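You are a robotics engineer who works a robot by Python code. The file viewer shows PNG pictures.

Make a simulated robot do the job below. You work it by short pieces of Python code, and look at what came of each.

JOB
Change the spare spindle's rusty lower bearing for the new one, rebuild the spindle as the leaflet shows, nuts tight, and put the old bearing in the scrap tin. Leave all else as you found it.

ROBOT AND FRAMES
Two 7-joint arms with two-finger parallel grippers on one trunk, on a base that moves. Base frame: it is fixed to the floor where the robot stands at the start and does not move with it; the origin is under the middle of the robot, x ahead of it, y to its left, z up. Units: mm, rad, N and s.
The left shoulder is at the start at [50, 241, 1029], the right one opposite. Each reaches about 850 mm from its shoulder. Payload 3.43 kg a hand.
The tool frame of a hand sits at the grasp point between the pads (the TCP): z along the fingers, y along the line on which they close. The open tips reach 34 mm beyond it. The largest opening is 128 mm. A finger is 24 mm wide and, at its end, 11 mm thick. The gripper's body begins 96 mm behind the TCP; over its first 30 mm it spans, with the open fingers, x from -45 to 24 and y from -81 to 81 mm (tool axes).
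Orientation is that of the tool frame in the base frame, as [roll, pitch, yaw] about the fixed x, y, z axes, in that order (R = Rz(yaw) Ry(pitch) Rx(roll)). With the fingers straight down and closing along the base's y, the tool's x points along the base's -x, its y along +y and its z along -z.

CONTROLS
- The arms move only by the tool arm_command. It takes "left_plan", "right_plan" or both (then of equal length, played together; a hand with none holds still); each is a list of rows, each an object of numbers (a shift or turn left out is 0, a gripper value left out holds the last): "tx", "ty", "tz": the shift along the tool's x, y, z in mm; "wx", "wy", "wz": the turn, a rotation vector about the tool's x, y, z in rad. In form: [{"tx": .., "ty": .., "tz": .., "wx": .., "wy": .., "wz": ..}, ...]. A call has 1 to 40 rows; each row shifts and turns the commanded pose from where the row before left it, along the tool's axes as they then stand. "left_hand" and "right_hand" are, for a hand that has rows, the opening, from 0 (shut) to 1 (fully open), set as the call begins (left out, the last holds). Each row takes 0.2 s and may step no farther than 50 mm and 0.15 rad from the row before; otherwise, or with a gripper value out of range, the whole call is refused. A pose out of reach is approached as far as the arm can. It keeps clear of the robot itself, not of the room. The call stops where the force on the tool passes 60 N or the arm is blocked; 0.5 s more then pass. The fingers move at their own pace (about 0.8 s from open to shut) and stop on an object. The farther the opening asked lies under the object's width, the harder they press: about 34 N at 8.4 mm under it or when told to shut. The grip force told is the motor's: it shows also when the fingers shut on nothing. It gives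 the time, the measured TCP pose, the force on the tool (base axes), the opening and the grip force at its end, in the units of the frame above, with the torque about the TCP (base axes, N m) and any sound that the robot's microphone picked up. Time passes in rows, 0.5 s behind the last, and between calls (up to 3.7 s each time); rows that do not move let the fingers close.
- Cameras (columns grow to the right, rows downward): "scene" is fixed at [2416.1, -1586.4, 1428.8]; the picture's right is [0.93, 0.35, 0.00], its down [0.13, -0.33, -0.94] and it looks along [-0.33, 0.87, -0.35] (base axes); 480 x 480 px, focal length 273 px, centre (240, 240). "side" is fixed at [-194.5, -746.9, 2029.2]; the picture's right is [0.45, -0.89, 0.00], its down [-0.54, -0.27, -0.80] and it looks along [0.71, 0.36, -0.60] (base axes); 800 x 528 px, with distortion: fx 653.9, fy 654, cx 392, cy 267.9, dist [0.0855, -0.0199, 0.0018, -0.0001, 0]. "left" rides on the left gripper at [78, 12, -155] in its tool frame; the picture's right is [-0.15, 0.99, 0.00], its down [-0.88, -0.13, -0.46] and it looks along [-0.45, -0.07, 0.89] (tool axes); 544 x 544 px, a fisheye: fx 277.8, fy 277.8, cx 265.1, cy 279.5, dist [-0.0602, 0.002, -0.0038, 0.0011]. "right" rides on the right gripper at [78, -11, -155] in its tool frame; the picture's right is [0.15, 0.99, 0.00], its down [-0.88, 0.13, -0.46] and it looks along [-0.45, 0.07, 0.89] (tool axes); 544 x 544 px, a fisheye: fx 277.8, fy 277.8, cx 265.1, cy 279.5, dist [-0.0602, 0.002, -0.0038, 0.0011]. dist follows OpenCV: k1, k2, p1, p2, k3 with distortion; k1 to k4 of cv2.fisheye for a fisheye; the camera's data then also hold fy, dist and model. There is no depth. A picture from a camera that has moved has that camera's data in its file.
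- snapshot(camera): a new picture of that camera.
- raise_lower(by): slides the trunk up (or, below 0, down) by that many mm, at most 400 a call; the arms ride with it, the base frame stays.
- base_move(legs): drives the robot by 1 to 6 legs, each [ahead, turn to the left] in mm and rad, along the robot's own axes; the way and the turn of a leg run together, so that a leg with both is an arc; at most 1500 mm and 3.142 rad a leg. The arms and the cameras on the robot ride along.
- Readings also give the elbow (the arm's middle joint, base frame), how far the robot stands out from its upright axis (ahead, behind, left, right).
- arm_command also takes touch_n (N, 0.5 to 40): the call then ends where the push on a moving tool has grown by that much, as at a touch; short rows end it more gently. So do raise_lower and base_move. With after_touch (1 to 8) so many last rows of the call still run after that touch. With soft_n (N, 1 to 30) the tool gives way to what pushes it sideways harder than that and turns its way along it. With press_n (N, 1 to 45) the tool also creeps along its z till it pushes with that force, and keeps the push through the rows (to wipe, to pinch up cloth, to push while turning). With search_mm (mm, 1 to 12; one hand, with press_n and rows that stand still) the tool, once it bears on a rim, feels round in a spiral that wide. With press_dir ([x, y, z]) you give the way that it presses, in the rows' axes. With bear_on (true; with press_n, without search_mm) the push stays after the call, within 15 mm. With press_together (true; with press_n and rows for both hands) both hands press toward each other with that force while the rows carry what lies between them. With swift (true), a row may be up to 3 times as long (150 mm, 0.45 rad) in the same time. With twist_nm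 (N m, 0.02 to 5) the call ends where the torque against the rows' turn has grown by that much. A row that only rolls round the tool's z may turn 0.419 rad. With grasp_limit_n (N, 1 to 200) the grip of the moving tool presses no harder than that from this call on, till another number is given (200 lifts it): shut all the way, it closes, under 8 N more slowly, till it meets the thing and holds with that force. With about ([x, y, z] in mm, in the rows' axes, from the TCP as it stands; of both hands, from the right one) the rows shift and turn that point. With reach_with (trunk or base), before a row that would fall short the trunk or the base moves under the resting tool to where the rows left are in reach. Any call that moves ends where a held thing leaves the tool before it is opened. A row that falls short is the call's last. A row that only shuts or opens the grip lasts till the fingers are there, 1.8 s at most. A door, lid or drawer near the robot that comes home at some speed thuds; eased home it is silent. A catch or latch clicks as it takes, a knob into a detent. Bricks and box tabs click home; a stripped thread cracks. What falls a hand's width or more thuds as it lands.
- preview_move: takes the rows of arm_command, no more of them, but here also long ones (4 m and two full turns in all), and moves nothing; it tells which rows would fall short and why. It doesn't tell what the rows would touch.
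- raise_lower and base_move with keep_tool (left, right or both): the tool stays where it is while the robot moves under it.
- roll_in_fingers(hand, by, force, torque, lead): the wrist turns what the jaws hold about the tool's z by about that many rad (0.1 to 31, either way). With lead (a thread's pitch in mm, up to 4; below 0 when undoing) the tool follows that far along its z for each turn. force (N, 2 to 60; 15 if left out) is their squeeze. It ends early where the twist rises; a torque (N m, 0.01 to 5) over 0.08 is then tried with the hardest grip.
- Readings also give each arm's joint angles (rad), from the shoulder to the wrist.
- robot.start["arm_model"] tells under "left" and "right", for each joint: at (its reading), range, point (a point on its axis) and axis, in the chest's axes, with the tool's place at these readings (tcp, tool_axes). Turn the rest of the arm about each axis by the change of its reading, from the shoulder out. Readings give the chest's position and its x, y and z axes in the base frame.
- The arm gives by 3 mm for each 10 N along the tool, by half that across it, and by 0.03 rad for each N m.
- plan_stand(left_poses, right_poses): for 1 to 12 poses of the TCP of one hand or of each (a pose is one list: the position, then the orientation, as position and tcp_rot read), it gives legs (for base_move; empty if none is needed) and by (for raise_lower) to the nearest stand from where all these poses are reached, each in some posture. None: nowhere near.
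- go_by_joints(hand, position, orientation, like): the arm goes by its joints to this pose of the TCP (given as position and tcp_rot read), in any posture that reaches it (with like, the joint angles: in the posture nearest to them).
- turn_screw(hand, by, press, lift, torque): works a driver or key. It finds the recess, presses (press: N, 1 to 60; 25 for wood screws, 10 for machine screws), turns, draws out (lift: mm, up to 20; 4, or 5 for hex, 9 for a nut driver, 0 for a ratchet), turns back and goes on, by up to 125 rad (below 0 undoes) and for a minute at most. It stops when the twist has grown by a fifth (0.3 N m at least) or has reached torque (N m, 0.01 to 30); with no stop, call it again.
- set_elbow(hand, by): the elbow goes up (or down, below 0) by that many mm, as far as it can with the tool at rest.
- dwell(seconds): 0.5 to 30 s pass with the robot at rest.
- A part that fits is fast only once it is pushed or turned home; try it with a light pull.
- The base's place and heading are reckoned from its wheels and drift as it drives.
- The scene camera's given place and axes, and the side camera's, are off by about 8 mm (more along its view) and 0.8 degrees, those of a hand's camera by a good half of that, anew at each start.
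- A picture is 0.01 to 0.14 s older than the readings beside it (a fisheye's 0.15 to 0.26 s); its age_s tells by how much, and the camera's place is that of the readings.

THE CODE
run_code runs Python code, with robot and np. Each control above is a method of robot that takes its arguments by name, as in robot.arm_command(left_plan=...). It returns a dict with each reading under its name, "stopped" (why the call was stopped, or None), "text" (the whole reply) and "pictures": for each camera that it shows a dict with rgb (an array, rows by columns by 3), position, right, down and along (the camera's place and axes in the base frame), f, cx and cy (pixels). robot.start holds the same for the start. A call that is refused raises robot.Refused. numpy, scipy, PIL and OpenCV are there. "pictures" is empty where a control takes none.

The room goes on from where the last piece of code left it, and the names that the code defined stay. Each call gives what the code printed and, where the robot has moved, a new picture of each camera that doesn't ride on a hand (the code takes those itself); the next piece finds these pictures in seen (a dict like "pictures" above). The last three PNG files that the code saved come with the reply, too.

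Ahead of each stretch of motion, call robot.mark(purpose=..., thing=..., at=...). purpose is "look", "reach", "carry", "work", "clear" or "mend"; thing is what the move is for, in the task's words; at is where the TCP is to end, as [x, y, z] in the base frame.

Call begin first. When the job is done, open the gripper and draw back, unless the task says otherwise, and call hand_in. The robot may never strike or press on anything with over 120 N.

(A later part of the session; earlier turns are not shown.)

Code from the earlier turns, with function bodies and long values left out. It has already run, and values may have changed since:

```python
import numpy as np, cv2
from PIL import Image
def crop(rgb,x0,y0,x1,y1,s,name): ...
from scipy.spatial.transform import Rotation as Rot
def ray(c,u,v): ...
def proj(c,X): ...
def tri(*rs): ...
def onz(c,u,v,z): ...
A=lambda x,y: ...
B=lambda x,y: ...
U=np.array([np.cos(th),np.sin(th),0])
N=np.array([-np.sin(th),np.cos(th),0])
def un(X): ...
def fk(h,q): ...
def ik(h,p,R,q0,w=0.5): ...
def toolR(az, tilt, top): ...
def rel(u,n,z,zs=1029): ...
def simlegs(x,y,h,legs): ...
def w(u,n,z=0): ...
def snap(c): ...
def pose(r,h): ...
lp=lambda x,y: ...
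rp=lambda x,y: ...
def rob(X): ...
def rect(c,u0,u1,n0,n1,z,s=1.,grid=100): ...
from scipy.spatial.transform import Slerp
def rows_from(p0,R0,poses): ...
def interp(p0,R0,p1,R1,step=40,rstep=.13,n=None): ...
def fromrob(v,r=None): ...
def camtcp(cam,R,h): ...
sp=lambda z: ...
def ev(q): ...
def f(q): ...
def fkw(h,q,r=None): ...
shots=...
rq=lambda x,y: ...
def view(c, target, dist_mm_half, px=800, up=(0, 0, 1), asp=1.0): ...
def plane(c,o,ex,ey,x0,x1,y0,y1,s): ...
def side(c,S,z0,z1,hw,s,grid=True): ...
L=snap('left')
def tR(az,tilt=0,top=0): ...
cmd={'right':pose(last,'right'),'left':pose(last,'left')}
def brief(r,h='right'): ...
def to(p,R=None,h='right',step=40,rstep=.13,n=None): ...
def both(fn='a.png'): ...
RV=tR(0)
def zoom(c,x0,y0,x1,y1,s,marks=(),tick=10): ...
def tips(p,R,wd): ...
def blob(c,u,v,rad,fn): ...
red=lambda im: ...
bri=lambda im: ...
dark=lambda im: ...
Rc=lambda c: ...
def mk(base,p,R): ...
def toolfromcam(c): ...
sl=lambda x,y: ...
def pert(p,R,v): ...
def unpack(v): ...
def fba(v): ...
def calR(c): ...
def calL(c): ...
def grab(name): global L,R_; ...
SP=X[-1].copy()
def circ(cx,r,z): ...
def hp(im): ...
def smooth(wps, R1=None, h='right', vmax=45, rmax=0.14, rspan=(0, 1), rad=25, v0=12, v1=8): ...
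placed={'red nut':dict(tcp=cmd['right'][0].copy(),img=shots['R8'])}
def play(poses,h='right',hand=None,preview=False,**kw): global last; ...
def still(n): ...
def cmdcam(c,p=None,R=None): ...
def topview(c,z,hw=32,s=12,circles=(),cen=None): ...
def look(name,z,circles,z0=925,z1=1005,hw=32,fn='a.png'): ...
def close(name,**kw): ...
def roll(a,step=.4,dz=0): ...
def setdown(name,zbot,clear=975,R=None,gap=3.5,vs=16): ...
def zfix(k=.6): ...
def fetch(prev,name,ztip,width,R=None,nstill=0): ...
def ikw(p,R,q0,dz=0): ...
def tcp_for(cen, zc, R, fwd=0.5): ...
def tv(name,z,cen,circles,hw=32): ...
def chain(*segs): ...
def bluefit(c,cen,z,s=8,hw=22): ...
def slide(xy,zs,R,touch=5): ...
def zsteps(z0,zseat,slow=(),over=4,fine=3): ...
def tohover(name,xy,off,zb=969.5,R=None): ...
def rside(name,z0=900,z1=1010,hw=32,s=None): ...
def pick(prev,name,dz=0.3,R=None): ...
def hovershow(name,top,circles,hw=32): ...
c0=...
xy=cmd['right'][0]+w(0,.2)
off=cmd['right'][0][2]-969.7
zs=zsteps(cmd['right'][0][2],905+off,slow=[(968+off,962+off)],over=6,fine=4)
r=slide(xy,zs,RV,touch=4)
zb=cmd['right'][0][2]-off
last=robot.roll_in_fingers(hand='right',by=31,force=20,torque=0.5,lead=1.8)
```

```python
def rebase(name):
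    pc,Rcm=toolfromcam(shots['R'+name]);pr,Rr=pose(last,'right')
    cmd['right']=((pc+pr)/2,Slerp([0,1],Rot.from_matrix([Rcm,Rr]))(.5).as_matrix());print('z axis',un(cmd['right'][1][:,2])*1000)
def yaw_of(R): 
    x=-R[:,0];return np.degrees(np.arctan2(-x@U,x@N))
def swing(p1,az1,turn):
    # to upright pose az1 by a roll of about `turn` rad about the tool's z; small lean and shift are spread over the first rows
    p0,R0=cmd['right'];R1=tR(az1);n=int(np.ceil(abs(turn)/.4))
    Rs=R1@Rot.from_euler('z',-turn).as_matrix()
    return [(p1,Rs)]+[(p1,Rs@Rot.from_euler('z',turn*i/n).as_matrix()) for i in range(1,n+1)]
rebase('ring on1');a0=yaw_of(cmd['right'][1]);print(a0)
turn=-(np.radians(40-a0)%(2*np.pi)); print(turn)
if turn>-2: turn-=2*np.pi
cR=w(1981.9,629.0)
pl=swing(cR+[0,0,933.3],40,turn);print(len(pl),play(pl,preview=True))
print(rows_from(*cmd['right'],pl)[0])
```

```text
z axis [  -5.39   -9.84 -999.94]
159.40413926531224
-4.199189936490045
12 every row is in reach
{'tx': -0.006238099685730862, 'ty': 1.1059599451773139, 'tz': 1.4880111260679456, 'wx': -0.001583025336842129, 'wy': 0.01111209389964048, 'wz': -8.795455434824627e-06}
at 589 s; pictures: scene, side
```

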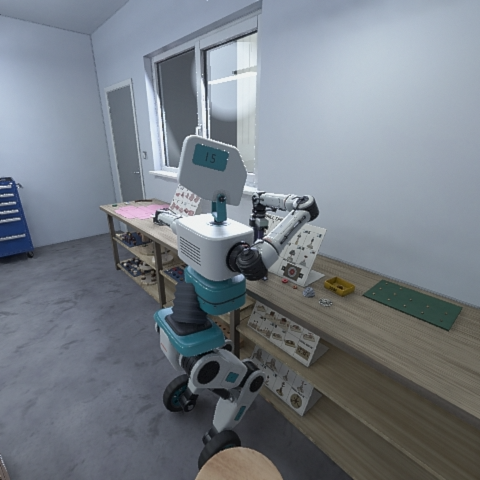

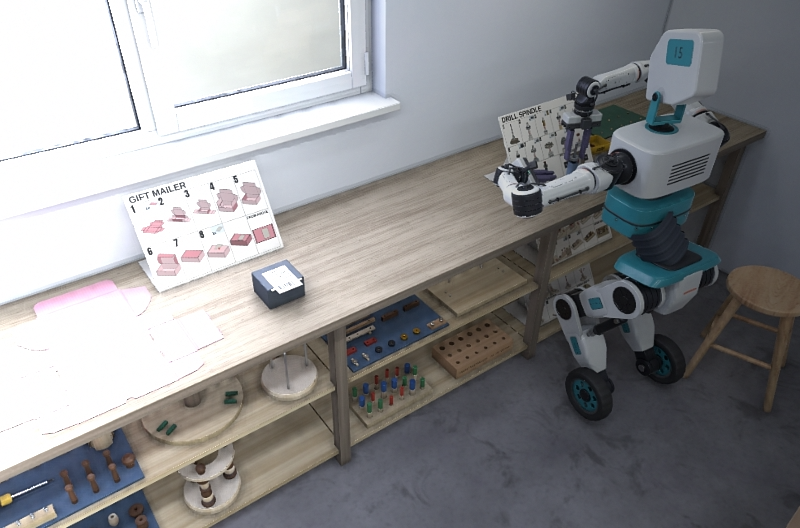

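```python
play(pl+[pl[-1]]*2)
look('ring pre tight',908.3,(15.5,6),z0=870,z1=950)
print(un(toolfromcam(shots['Rring pre tight'])[1][:,2])*1000,un(pose(last,'right')[1][:,2])*1000)
```

```text
t=592.1 stop=None tcp(un)=[1982.8   628.99  931.7 ] d=[ 0.9  -0.01 -1.6 ] drot=[ 2.05  3.79 -2.64] F=[-0.18  0.13  0.1 ] T=[-0.01 -0.   -0.01] w=46.9 g=0.0 q=[1.812, 0.012, -1.367, 1.628, -1.316, 1.754, -2.229] chest z=1028.7
   | stops so far: 1
tool by cam [1984.03  629.96  932.33] cmd [1981.9  629.   933.3] Lcam shift [-0.62 -0.33 -1.2 ]
[   -1.44     0.71 -1000.  ] [  -3.79    2.05 -999.99]
at 592 s; pictures: scene, side, a.png
```

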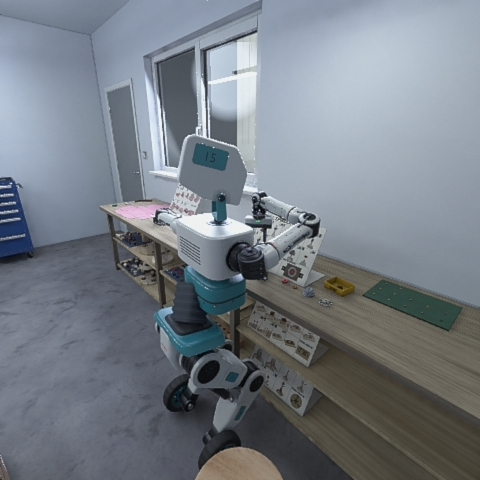

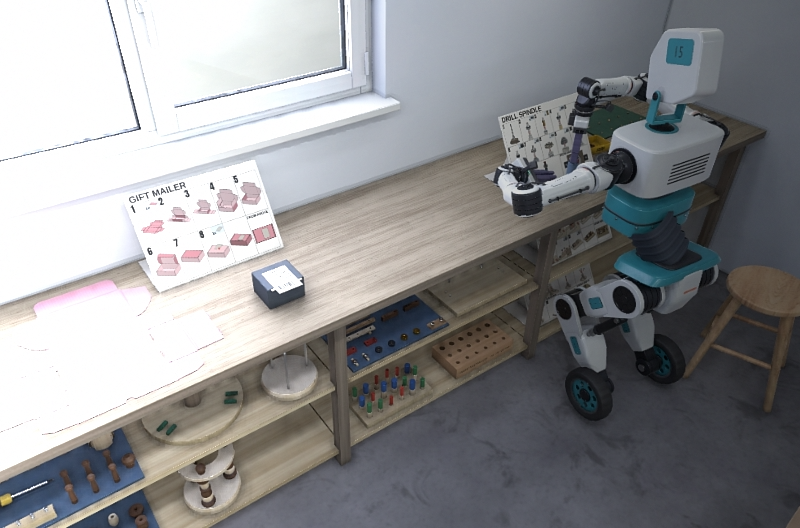

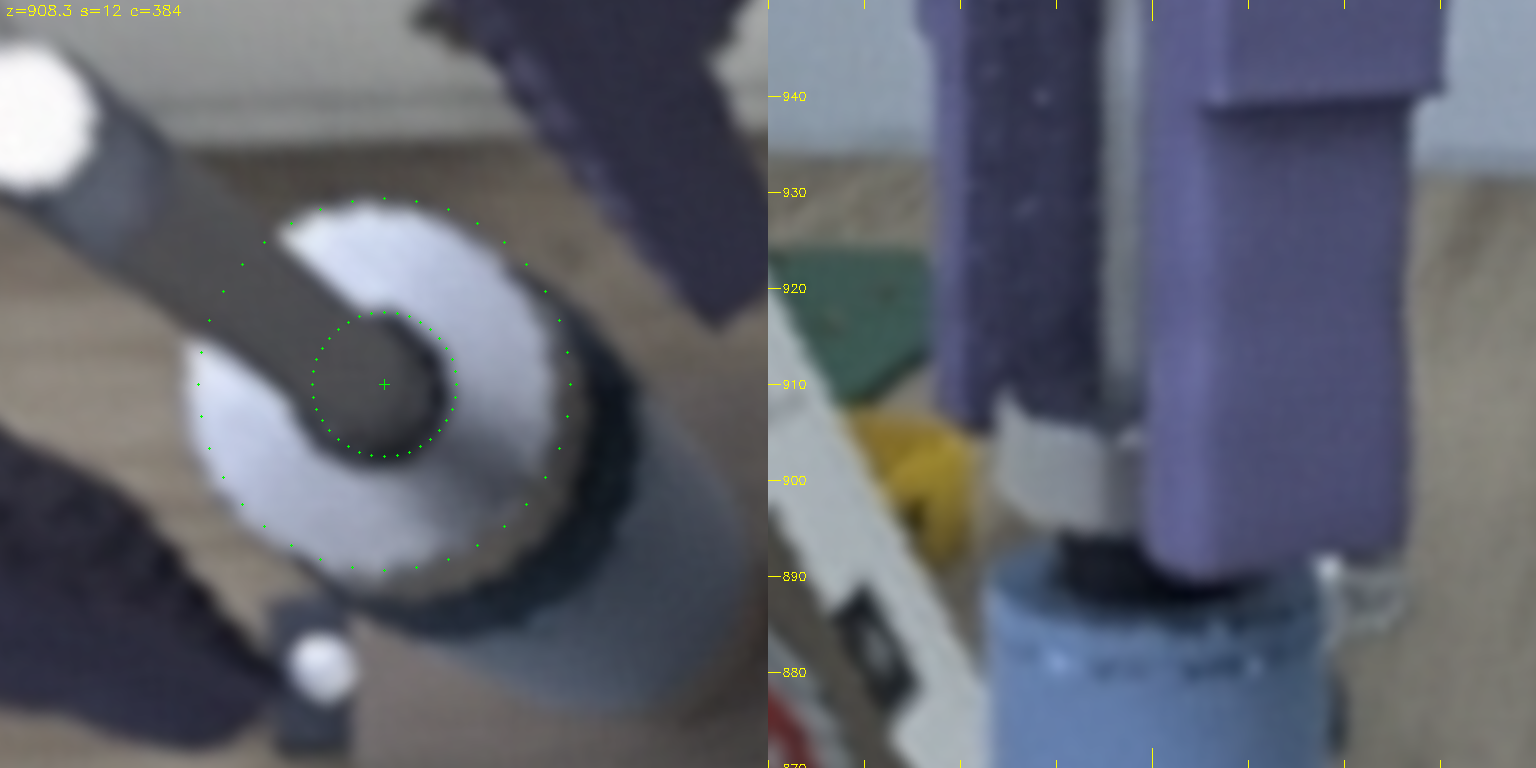

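```python
cR=cR+w(-1.0,-.3)
play([(cR+[0,0,933.3],tR(40))]*3,hand=0,grasp_limit_n=200)
def turn(a,step,tw,dz=0):
    global last
    p0,R0=cmd['right'];pl=roll(a,step,dz)
    last=robot.arm_command(right_plan=rows_from(p0,R0,pl),twist_nm=tw)
    cmd['right']=pl[-1]
    if last['stopped']:
        Rr=pose(last,'right')[1];ang_=Rot.from_matrix(R0.T@Rr).as_rotvec()[2];print('turned',round(ang_,3))
        if "row's line" in last['stopped']: cmd['right']=(p0+[0,0,dz*ang_/a],R0@Rot.from_euler('z',ang_).as_matrix())
        else: cmd['right']=pose(last,'right')
    brief(last);return last
r=turn(1.8,.06,.42,dz=-.4)
```

```text
t=593.2 stop=None tcp(un)=[1981.54  629.01  932.1 ] d=[ 0.64  0.31 -1.2 ] drot=[ 2.05  3.79 -2.64] F=[-1.16 -0.16 -0.9 ] T=[-0.02 -0.01  0.01] w=30.6 g=33.8 q=[1.812, 0.01, -1.365, 1.628, -1.314, 1.754, -2.227] chest z=1028.7
   | stops so far: 1
turned 0.029
t=594.1 stop=stopped in row 3 (right hand): the torque grew by the amount asked; the commanded pose is now the measured one tcp(un)=[1981.54  629.01  932.1 ] d=[0. 0. 0.] drot=[0. 0. 0.] F=[-0.19  0.35 -0.2 ] T=[ 0.03 -0.02 -0.17] w=30.7 g=33.4 q=[1.812, 0.01, -1.367, 1.63, -1.314, 1.754, -2.201] chest z=1028.7
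   | stops so far: 1
   | stopped in row 3 (right hand): the torque grew by the amount asked; the commanded pose is now the measured one
at 594 s; pictures: scene, side
```

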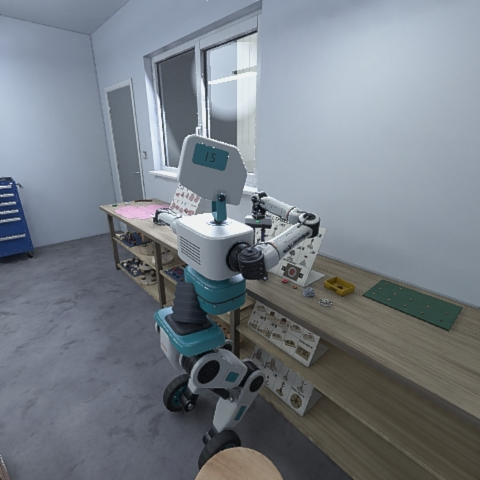

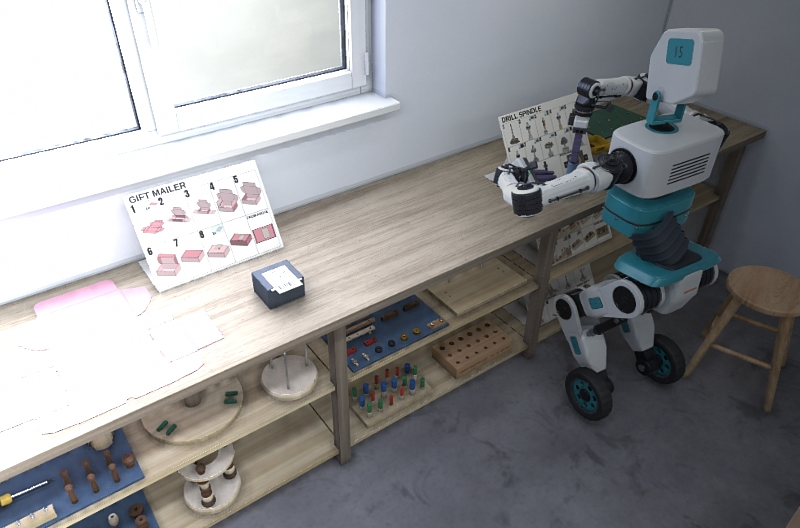

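```python
r=turn(.06,.03,.75)
last=robot.dwell(seconds=.5);brief(last)
```

```text
t=594.7 stop=None tcp(un)=[1981.55  628.78  932.1 ] d=[ 0.01 -0.22  0.  ] drot=[ 0.68 -2.49 24.99] F=[0.16 0.76 0.3 ] T=[0.05 0.01 0.41] w=31.1 g=33.8 q=[1.815, 0.01, -1.368, 1.63, -1.312, 1.752, -2.164] chest z=1028.7
   | stops so far: 1
t=595.2 stop=None tcp(un)=[1981.6   628.69  932.1 ] d=[ 0.05 -0.31  0.  ] drot=[-0.59 -0.71 17.  ] F=[ 0.57  0.64 -0.1 ] T=[-0.03  0.04  0.38] w=31.1 g=33.3 q=[1.815, 0.01, -1.368, 1.63, -1.312, 1.751, -2.159] chest z=1028.7
   | stops so far: 1
at 595 s; pictures: scene, side
```

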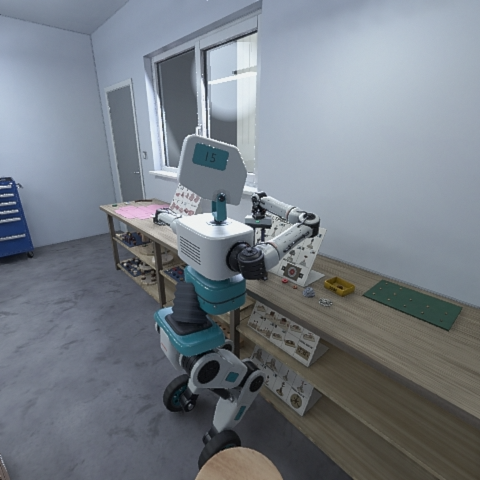

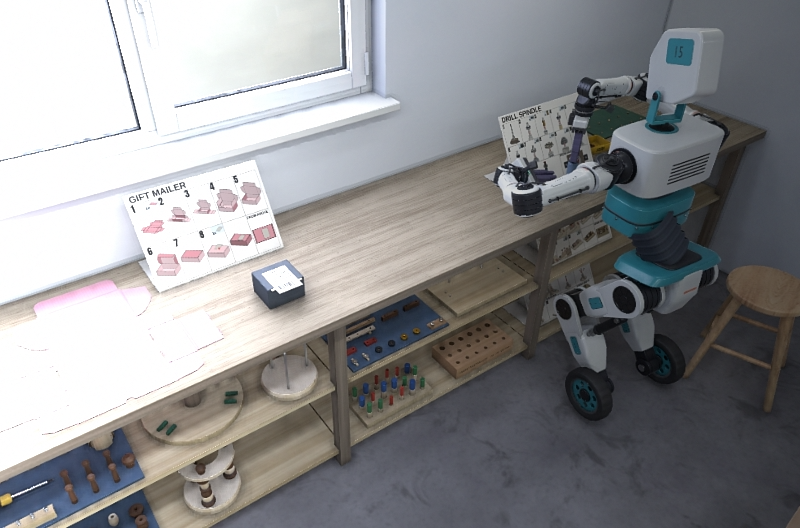

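```python
r=turn(.12,.04,.4)
```

```text
t=596.0 stop=None tcp(un)=[1981.31  627.75  931.8 ] d=[-0.24 -1.26 -0.3 ] drot=[ 0.71 -2.67 14.99] F=[-0.49 -0.15  0.5 ] T=[-0.03  0.01  0.3 ] w=31.2 g=33.7 q=[1.824, 0.012, -1.377, 1.632, -1.306, 1.744, -2.035] chest z=1028.7
   | stops so far: 1
at 596 s; pictures: scene, side
```

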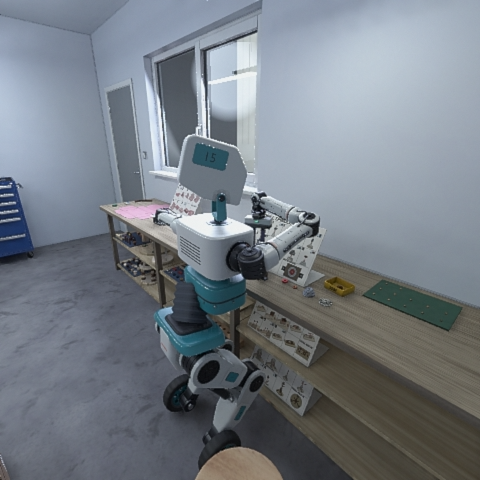

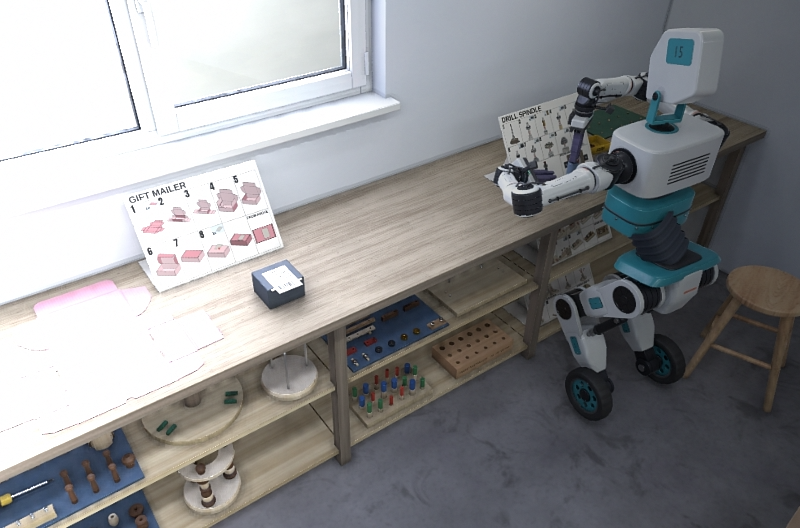

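```python
c0=w(1981.6,629.0)
g=pick('ring nut','fan',dz=0.2)
Image.fromarray(np.hstack([side(L,SP,870,950,40,9.6),side(calL(shots['Lput fan']),SP,870,950,40,9.6)])).save('b.png')
off=g[2]-760.5
tohover('fan',c0+w(0,-.5),off)
top=cmd['right'][0][2]-off+11
hovershow('fan',top,(27,5),hw=42)
```

```text
t=597.0 stop=None tcp(un)=[1981.4   627.79  931.8 ] d=[-0.15 -1.21 -0.3 ] drot=[ 0.79 -2.84  5.99] F=[-0.55  0.39  0.  ] T=[-0.01  0.02  0.01] w=67.9 g=0.1 q=[1.824, 0.012, -1.377, 1.632, -1.306, 1.744, -2.025] chest z=1028.7
   | stops so far: 1
t=601.2 stop=None tcp(un)=[2358.85  687.49  796.4 ] d=[-1.15  2.49 -0.68] drot=[-3.02  4.58  9.48] F=[ 0.12  0.41 -0.3 ] T=[ 0.    0.01 -0.02] w=67.9 g=0.1 q=[1.777, 1.105, -1.812, 1.944, -1.501, 1.485, -2.381] chest z=1028.6
   | stops so far: 1
   zfix -0.73
t=602.4 stop=None tcp(un)=[2359.2  687.9  796.8] d=[-0.8   2.9   1.22] drot=[-1.02  4.59  9.49] F=[-0.67 -1.72  2.5 ] T=[-0.05  0.02  0.01] w=53.9 g=33.6 q=[1.777, 1.105, -1.81, 1.941, -1.499, 1.485, -2.384] chest z=1028.6
   | stops so far: 1
tool by cam [2359.14  688.21  795.86] cmd [2360.    685.    795.58] Lcam shift [-0.66 -0.46 -1.2 ]
width 53.9 was 54.5
t=606.3 stop=None tcp(un)=[1982.44  628.8  1004.4 ] d=[ 0.84  0.3  -0.18] drot=[-1.02  4.59  9.49] F=[-0.29 -0.95 -0.4 ] T=[0.   0.   0.01] w=53.8 g=33.5 q=[2.236, 0.019, -1.611, 1.492, -0.904, 1.595, -1.738] chest z=1028.6
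   | stops so far: 1
   zfix -0.52
tool by cam [1981.87  628.11 1003.72] cmd [1981.6   628.5  1004.27] Lcam shift [-0.62 -0.33 -1.1 ]
at 606 s; pictures: scene, side, b.png, a.png
```

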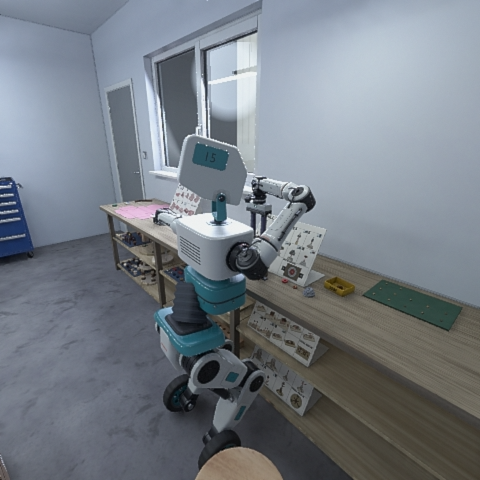

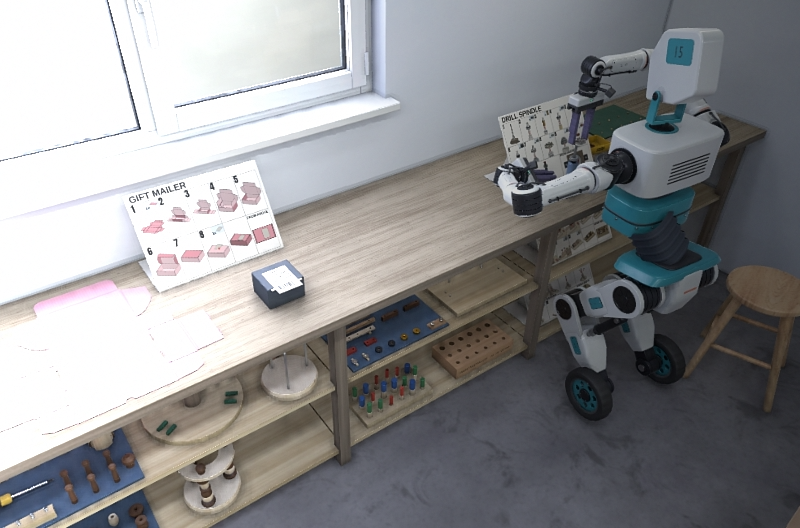

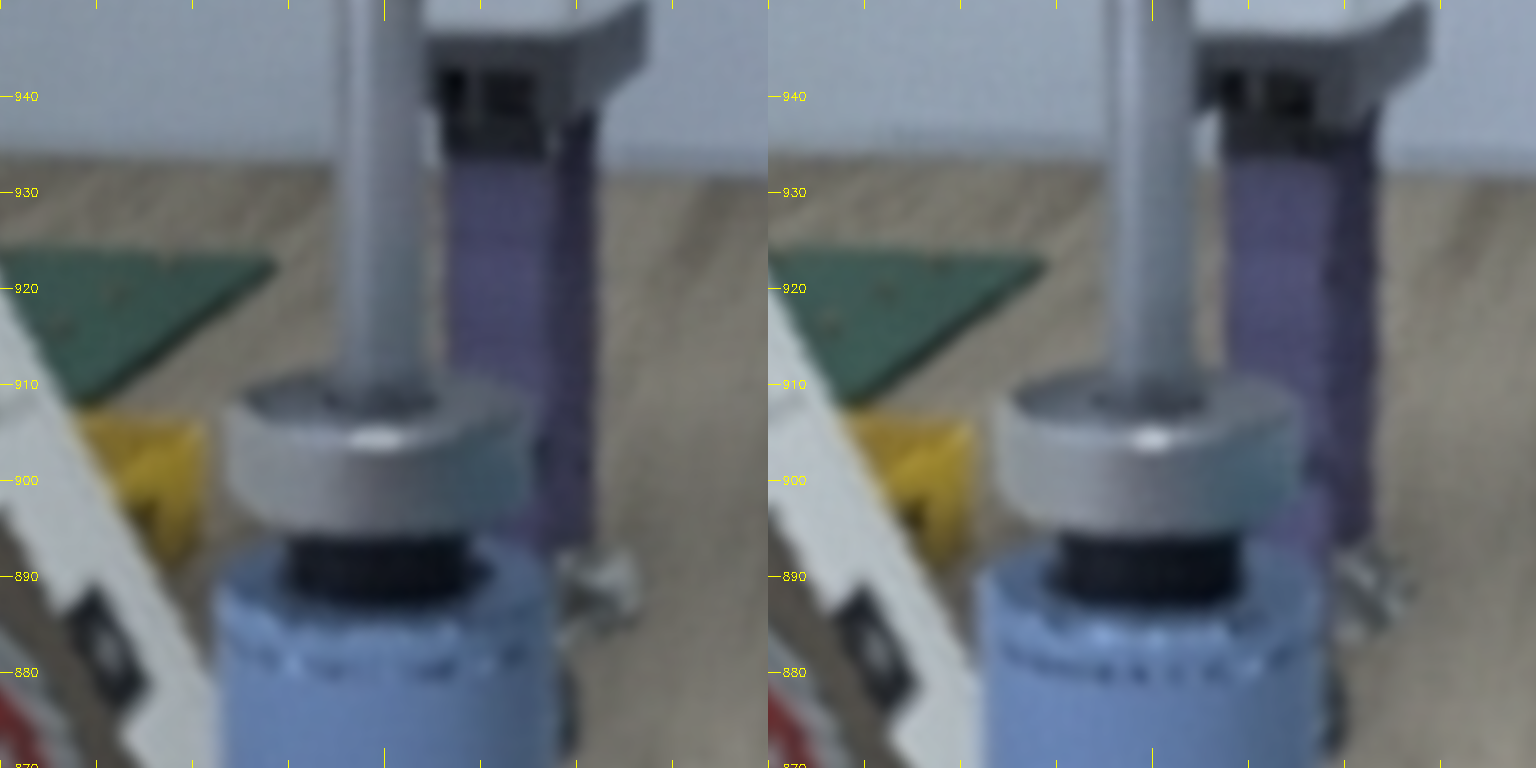

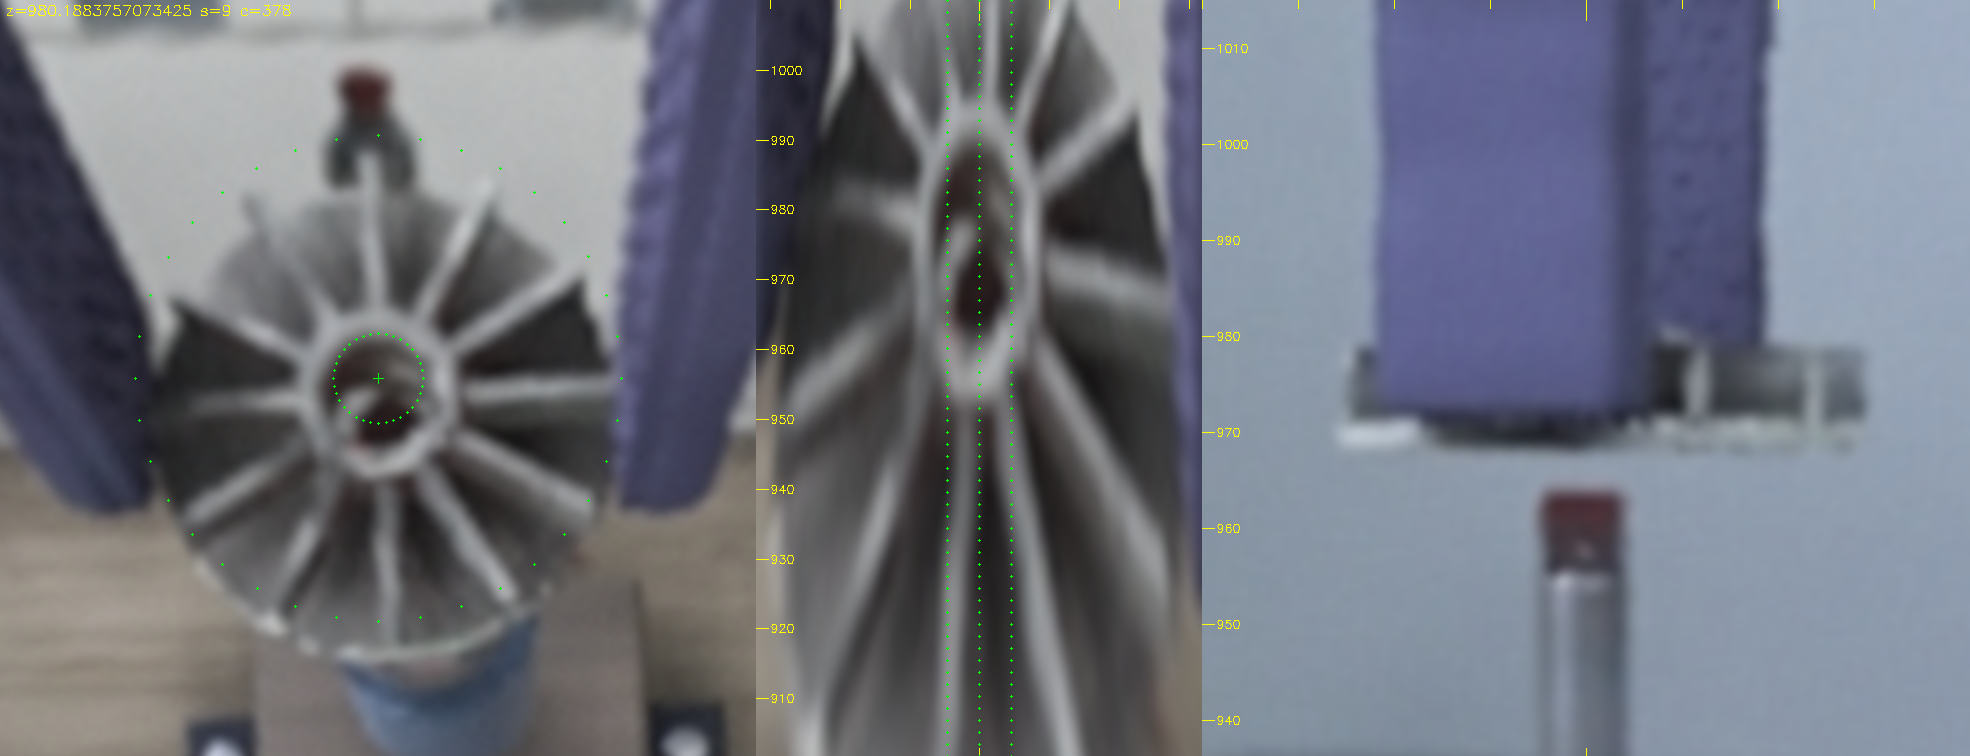

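```python
def rfix(name,k=.8):
    Rcm=toolfromcam(shots['R'+name])[1];Rr=pose(last,'right')[1];Rc_=cmd['right'][1]
    d=(Rot.from_matrix(Rcm@Rc_.T).as_rotvec()+Rot.from_matrix(Rr@Rc_.T).as_rotvec())/2;print('   rfix',un(d)*1000)
    cmd['right']=(cmd['right'][0],Rot.from_rotvec(k*d).as_matrix()@Rc_)
rfix('hover fan')
xy=cmd['right'][0]+w(0,1.9);off=cmd['right'][0][2]-968.3
zs=[cmd['right'][0][2]-1]+zsteps(cmd['right'][0][2]-1,908.3+off,slow=[(968+off,962+off)],over=5)
r=slide(xy,zs,RV)
zb=cmd['right'][0][2]-off;print('underside at',zb)
grab('seat fan')
if r['stopped'] and abs(zb-908.3)<1.6:
    c0=w(1981.6,628.8)
    g=pick('fan','pulley',dz=0.8);rfix('re pulley',.5)
    Image.fromarray(np.hstack([side(L,SP,870,950,40,9.6),side(calL(shots['Lput pulley']),SP,870,950,40,9.6)])).save('b.png')
    off=g[2]-760.0
    tohover('pulley',c0,off)
    top=cmd['right'][0][2]-off+30
    hovershow('pulley',top,(14.5,5),hw=42)
```

```text
rfix [-1.97  4.46  8.01]
t=610.8 stop=stopped in row 20 (right hand): the force on the tool changed by as much as was asked; the commanded pose now lies on the row's line, as far along as the tool got tcp(un)=[1983.8   630.09  944.4 ] d=[ 2.2  -0.31  5.13] drot=[ 5.   -0.6  -1.51] F=[0.22 0.23 0.5 ] T=[-0.01  0.03 -0.02] w=53.9 g=33.7 q=[2.15, 0.023, -1.676, 1.606, -0.997, 1.478, -1.676] chest z=1028.6
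   | stops so far: 1
   | stopped in row 20 (right hand): the force on the tool changed by as much as was asked; the commanded pose now lies on the row's line, as far along as the tool got
   cmd now [1981.6   630.4   943.97]
underside at 908.0064762773854
tool by cam [1984.72  630.04  943.54] cmd [1981.6   630.4   943.97] Lcam shift [-0.62 -0.33 -1.2 ]
t=611.5 stop=None tcp(un)=[1983.8   630.09  944.4 ] d=[ 2.2  -0.31  0.43] drot=[ 5.   -0.6  -1.51] F=[-0.31 -0.05 -0.5 ] T=[-0.    0.01  0.  ] w=66.9 g=0.0 q=[2.15, 0.023, -1.676, 1.606, -0.997, 1.478, -1.676] chest z=1028.6
   | stops so far: 1
t=615.1 stop=None tcp(un)=[2271.35  684.    796.6 ] d=[ 1.35 -1.    0.31] drot=[-1.   -3.59  1.49] F=[ 0.25  0.81 -0.4 ] T=[-0.    0.02  0.  ] w=66.9 g=0.0 q=[1.843, 0.874, -1.89, 1.998, -1.459, 1.403, -2.114] chest z=1029.2
   | stops so far: 1
   zfix 0.44
t=616.4 stop=None tcp(un)=[2270.93  684.57  796.3 ] d=[ 0.93 -0.43  1.51] drot=[ 1.   -2.59  1.49] F=[ 0.41 -0.12 -0.3 ] T=[-0.01  0.03  0.01] w=53.3 g=33.9 q=[1.84, 0.876, -1.89, 1.997, -1.461, 1.401, -2.115] chest z=1029.2
   | stops so far: 1
tool by cam [2272.46  685.62  795.36] cmd [2270.    685.    794.79] Lcam shift [-0.53 -0.28 -1.2 ]
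width 53.3 was 53.0
   rfix [ 1.18 -3.41  0.09]
t=619.9 stop=None tcp(un)=[1980.92  629.12 1003.2 ] d=[-0.68  0.32 -1.09] drot=[ 1.   -2.59  1.49] F=[ 0.77 -0.38 -0.6 ] T=[-0.01 -0.03  0.  ] w=53.3 g=33.9 q=[2.224, 0.012, -1.6, 1.487, -0.92, 1.609, -1.724] chest z=1028.5
   | stops so far: 1
   zfix -1.0
tool by cam [1981.84  629.5  1003.39] cmd [1981.6   628.8  1003.69] Lcam shift [-0.62 -0.33 -1.1 ]
at 620 s; pictures: scene, side, b.png, a.png
```

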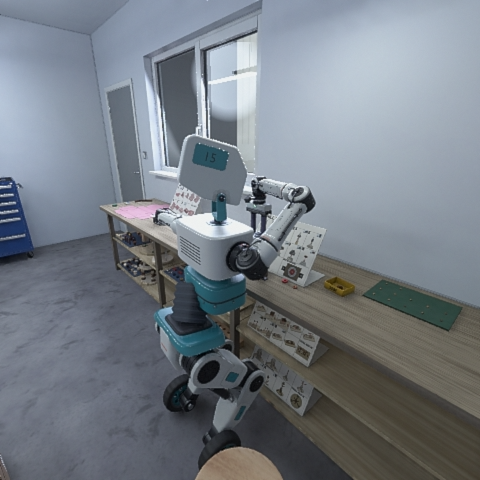

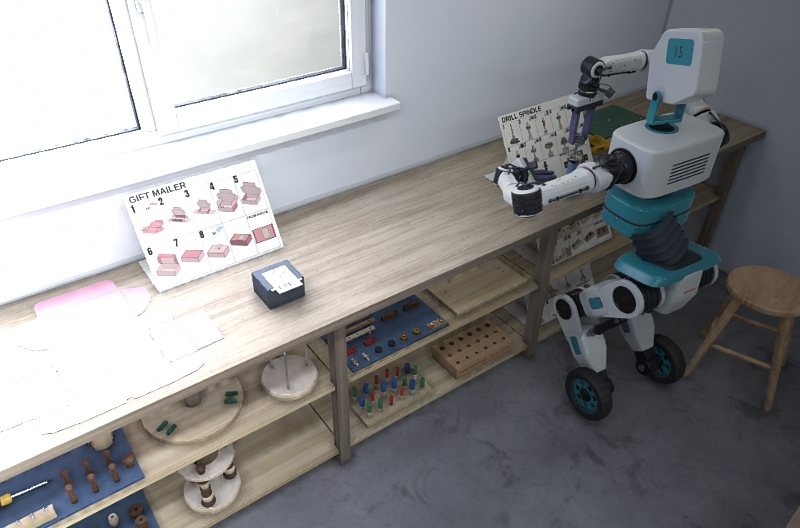

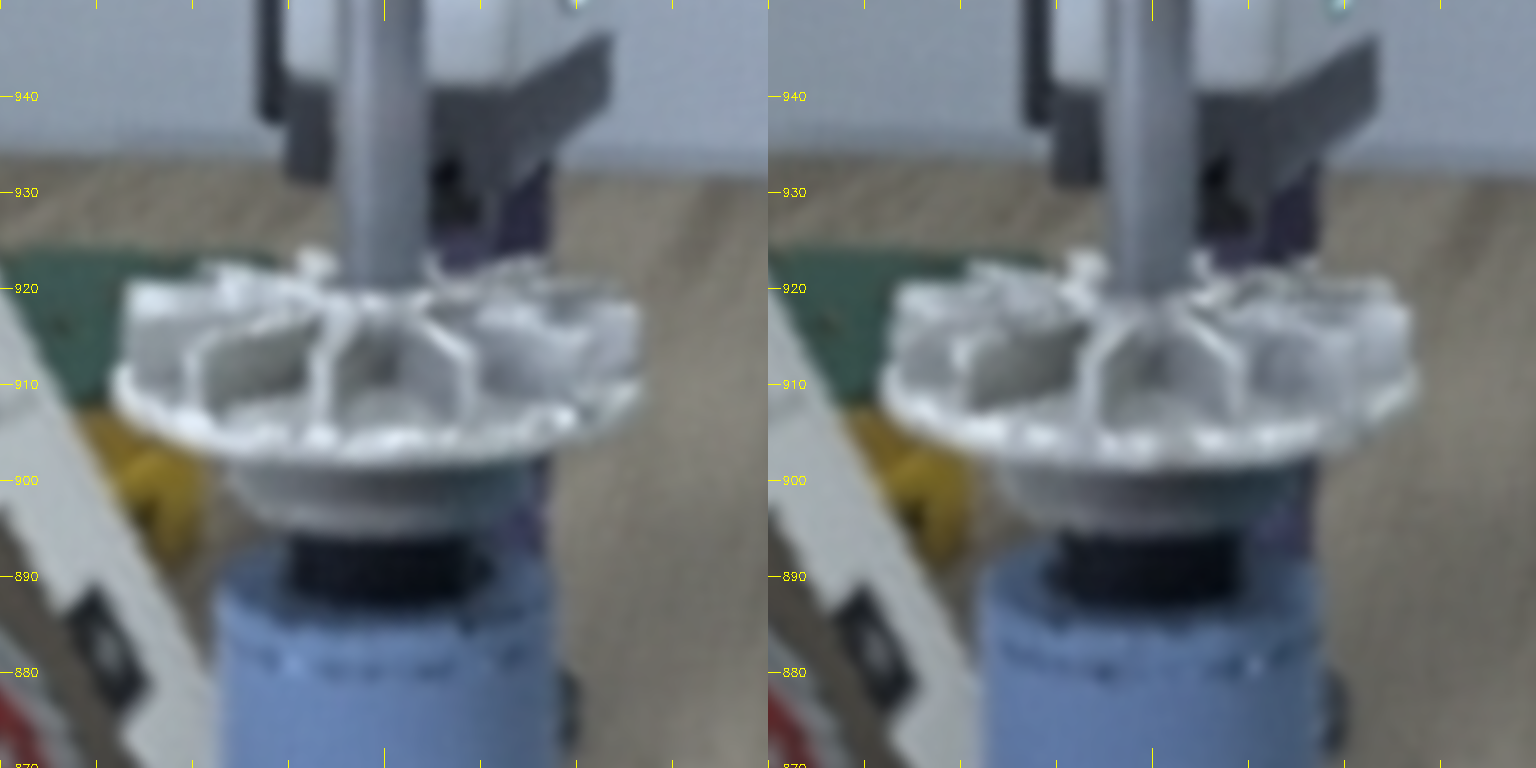

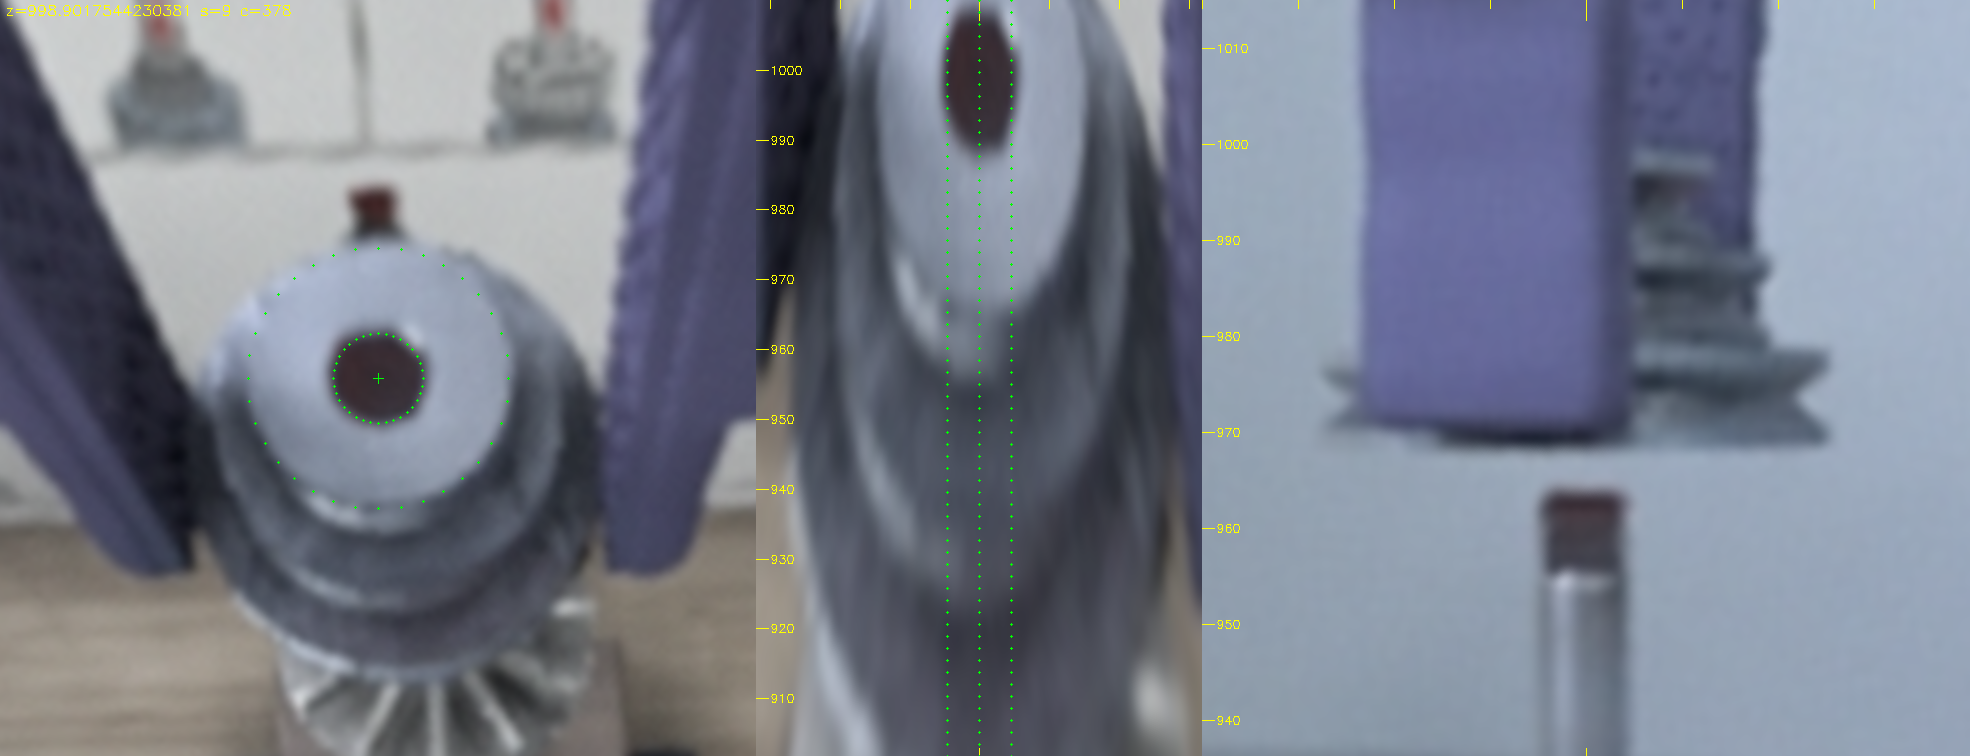

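```python
c=shots['Rhover pulley']
Image.fromarray(np.hstack([topview(c,909.5,42,9,(27.3,)),topview(shots['Rgrip fan'],909.5,42,9,(27.3,))])).save('a.png')
for k in ['Rgrip pulley','Rgrip copper washer','Rhover pulley','Rhover fan','Rhover ring nut','Rhover black collar','Rhover upper bearing','Rhover brass spacer','Rgrip blue housing']:
    c=cmdcam(shots[k]);o=[]
    for X_ in (w(2037.6,633.7-2.2,768.3),w(1924.05,629.6-2.2,768.4)):
        b=blob(c,*proj(c,X_)[0],6,bri);o.append(un(onz(c,*b,768.3))[:2])
    print(k,un(shots[k]['cmd'][0]),np.mean(o,0),np.mean(o,0)-un(shots[k]['cmd'][0])[:2],o[0]-o[1])
```

```text
Rgrip pulley [1982.1  628.9  954.6] [1981.18  629.56] [-0.92  0.66] [113.24   4.43]
Rgrip copper washer [1981.7  630.5  984.8] [1981.06  629.04] [-0.64 -1.46] [113.35   4.03]
Rhover pulley [1981.6   628.8  1003.69] [1980.3   629.71] [-1.3   0.91] [113.25   3.64]
Rhover fan [1981.6   628.5  1004.27] [1981.63  630.68] [0.03 2.18] [113.35   3.11]
Rhover ring nut [1981.6   627.6  1005.58] [1980.51  628.66] [-1.09  1.06] [112.93   4.23]
Rhover black collar [1982.    628.3  1010.32] [1980.2   629.13] [-1.8   0.83] [112.86   3.82]
Rhover upper bearing [1981.8   628.2  1005.22] [1981.22  629.23] [-0.58  1.03] [113.51   3.81]
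Rhover brass spacer [1981.1   628.7  1015.78] [1980.95  629.39] [-0.15  0.69] [113.3    4.17]
Rgrip blue housing [1981.2  629.3  891. ] [1980.38  629.27] [-0.82 -0.03] [112.67   4.04]
at 620 s; pictures: a.png
```

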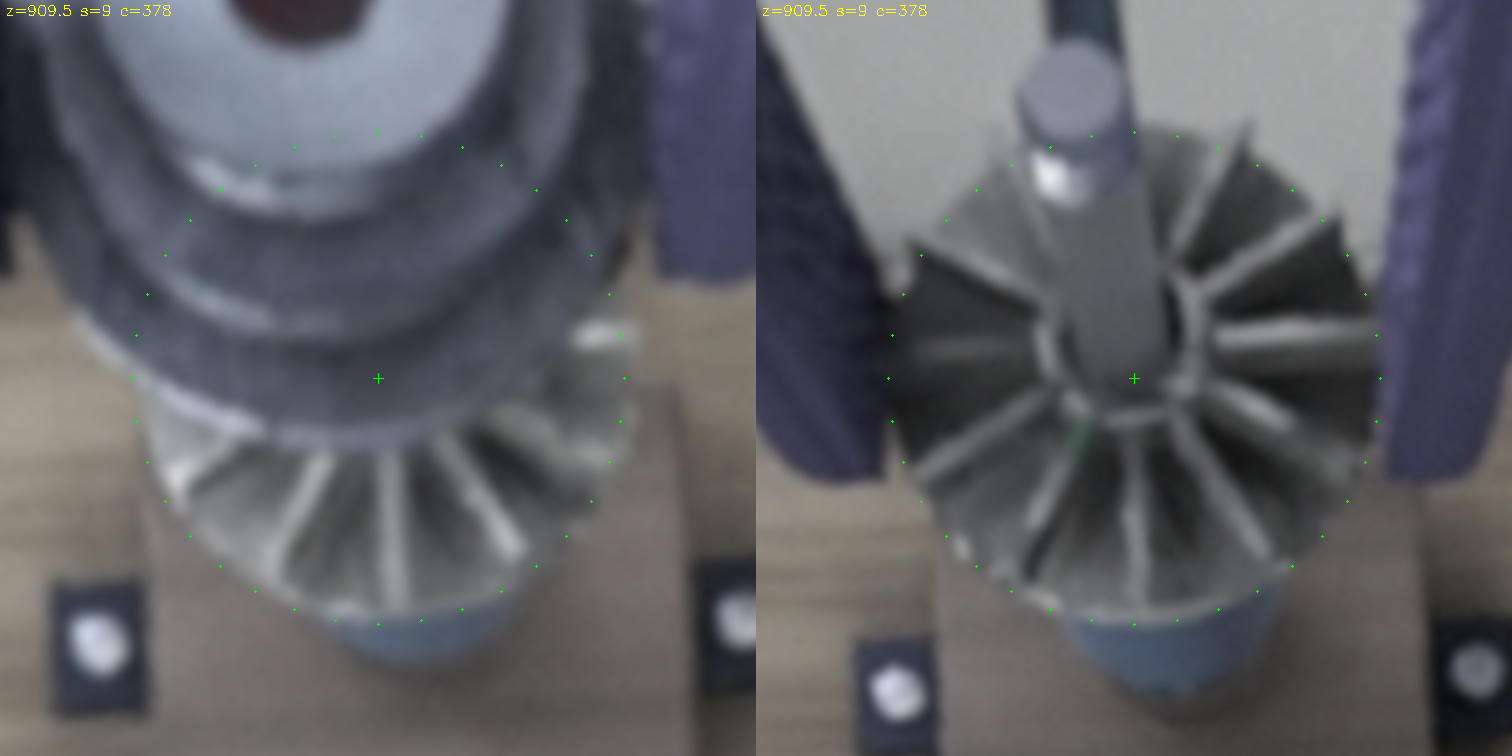

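```python
xy=cmd['right'][0]+w(0.1,-.6);off=cmd['right'][0][2]-968.7
zs=[cmd['right'][0][2]-1]+zsteps(cmd['right'][0][2]-1,919.6+off,slow=[(968+off,953+off)],over=5)
r=slide(xy,zs,RV)
zb=cmd['right'][0][2]-off;print('underside at',zb)
grab('seat pulley')
Image.fromarray(np.hstack([side(L,SP,890,970,40,9.6),side(calL(shots['Lgrip pulley']),SP,890,970,40,9.6)])).save('b.png')
if r['stopped'] and abs(zb-919.6)<1.6:
    placed['copper washer']['tcp']=placed['copper washer']['tcp']+w(0,-1.2)
    g=pick('pulley','copper washer',dz=0.2)
    Image.fromarray(np.hstack([side(L,SP,890,970,40,9.6),side(calL(shots['Lput copper washer']),SP,890,970,40,9.6)])).save('b.png')
    off=g[2]-760.0
    tohover('copper washer',w(1981.6,628.6),off)
    top=cmd['right'][0][2]-off+6
    hovershow('copper washer',top,(10.4,5))
```

```text
t=624.4 stop=stopped in row 20 (right hand): the force on the tool changed by as much as was asked; the commanded pose now lies on the row's line, as far along as the tool got tcp(un)=[1982.07  627.59  954.8 ] d=[ 0.37 -0.61  5.21] drot=[ 1.   -2.59  1.49] F=[ 0.02 -0.67  0.  ] T=[ 0.    0.04 -0.04] w=53.3 g=33.6 q=[2.168, 0.021, -1.662, 1.588, -0.974, 1.499, -1.682] chest z=1028.2
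   | stops so far: 1
   | stopped in row 20 (right hand): the force on the tool changed by as much as was asked; the commanded pose now lies on the row's line, as far along as the tool got
   cmd now [1981.7   628.2   955.33]
underside at 920.3425380798641
tool by cam [1983.82  628.1   955.87] cmd [1981.7   628.2   955.33] Lcam shift [-0.62 -0.33 -1.2 ]
t=625.1 stop=None tcp(un)=[1982.12  627.5   954.7 ] d=[ 0.42 -0.7  -0.63] drot=[ 1.   -3.59  1.49] F=[ 0.63 -0.12  0.5 ] T=[-0.    0.02 -0.05] w=66.4 g=0.1 q=[2.168, 0.021, -1.662, 1.59, -0.976, 1.499, -1.682] chest z=1028.3
   | stops so far: 1
t=628.3 stop=None tcp(un)=[2191.99  683.93  797.2 ] d=[1.99 0.13 0.5 ] drot=[ 1.   -3.59  1.49] F=[-0.09 -0.05  0.4 ] T=[-0.03  0.02  0.  ] w=66.4 g=0.1 q=[1.861, 0.632, -1.895, 1.96, -1.41, 1.349, -1.929] chest z=1026.8
   | stops so far: 1
   zfix 0.23
t=629.3 stop=None tcp(un)=[2192.13  683.67  794.5 ] d=[ 2.13 -0.13 -0.7 ] drot=[ 1.   -2.59  1.49] F=[ 0.18 -0.13  0.3 ] T=[-0.04  0.03  0.01] w=20.7 g=34.4 q=[1.857, 0.634, -1.897, 1.96, -1.415, 1.346, -1.929] chest z=1026.8
   | stops so far: 1
tool by cam [2192.12  683.4   794.92] cmd [2190.   683.8  795.2] Lcam shift [-0.62 -0.33 -1.2 ]
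width 20.7 was 20.7
t=632.6 stop=None tcp(un)=[1982.9   628.37 1005.3 ] d=[ 1.3  -0.23  0.6 ] drot=[ 3.   -1.59  1.49] F=[-0.62 -0.11 -0.2 ] T=[-0.02 -0.    0.  ] w=20.8 g=33.9 q=[2.227, 0.017, -1.599, 1.492, -0.918, 1.607, -1.721] chest z=1028.7
   | stops so far: 1
   zfix 0.09
tool by cam [1984.1   627.16 1004.29] cmd [1981.6   628.6  1004.76] Lcam shift [-0.62 -0.33 -1.1 ]
at 633 s; pictures: scene, side, b.png, a.png
```

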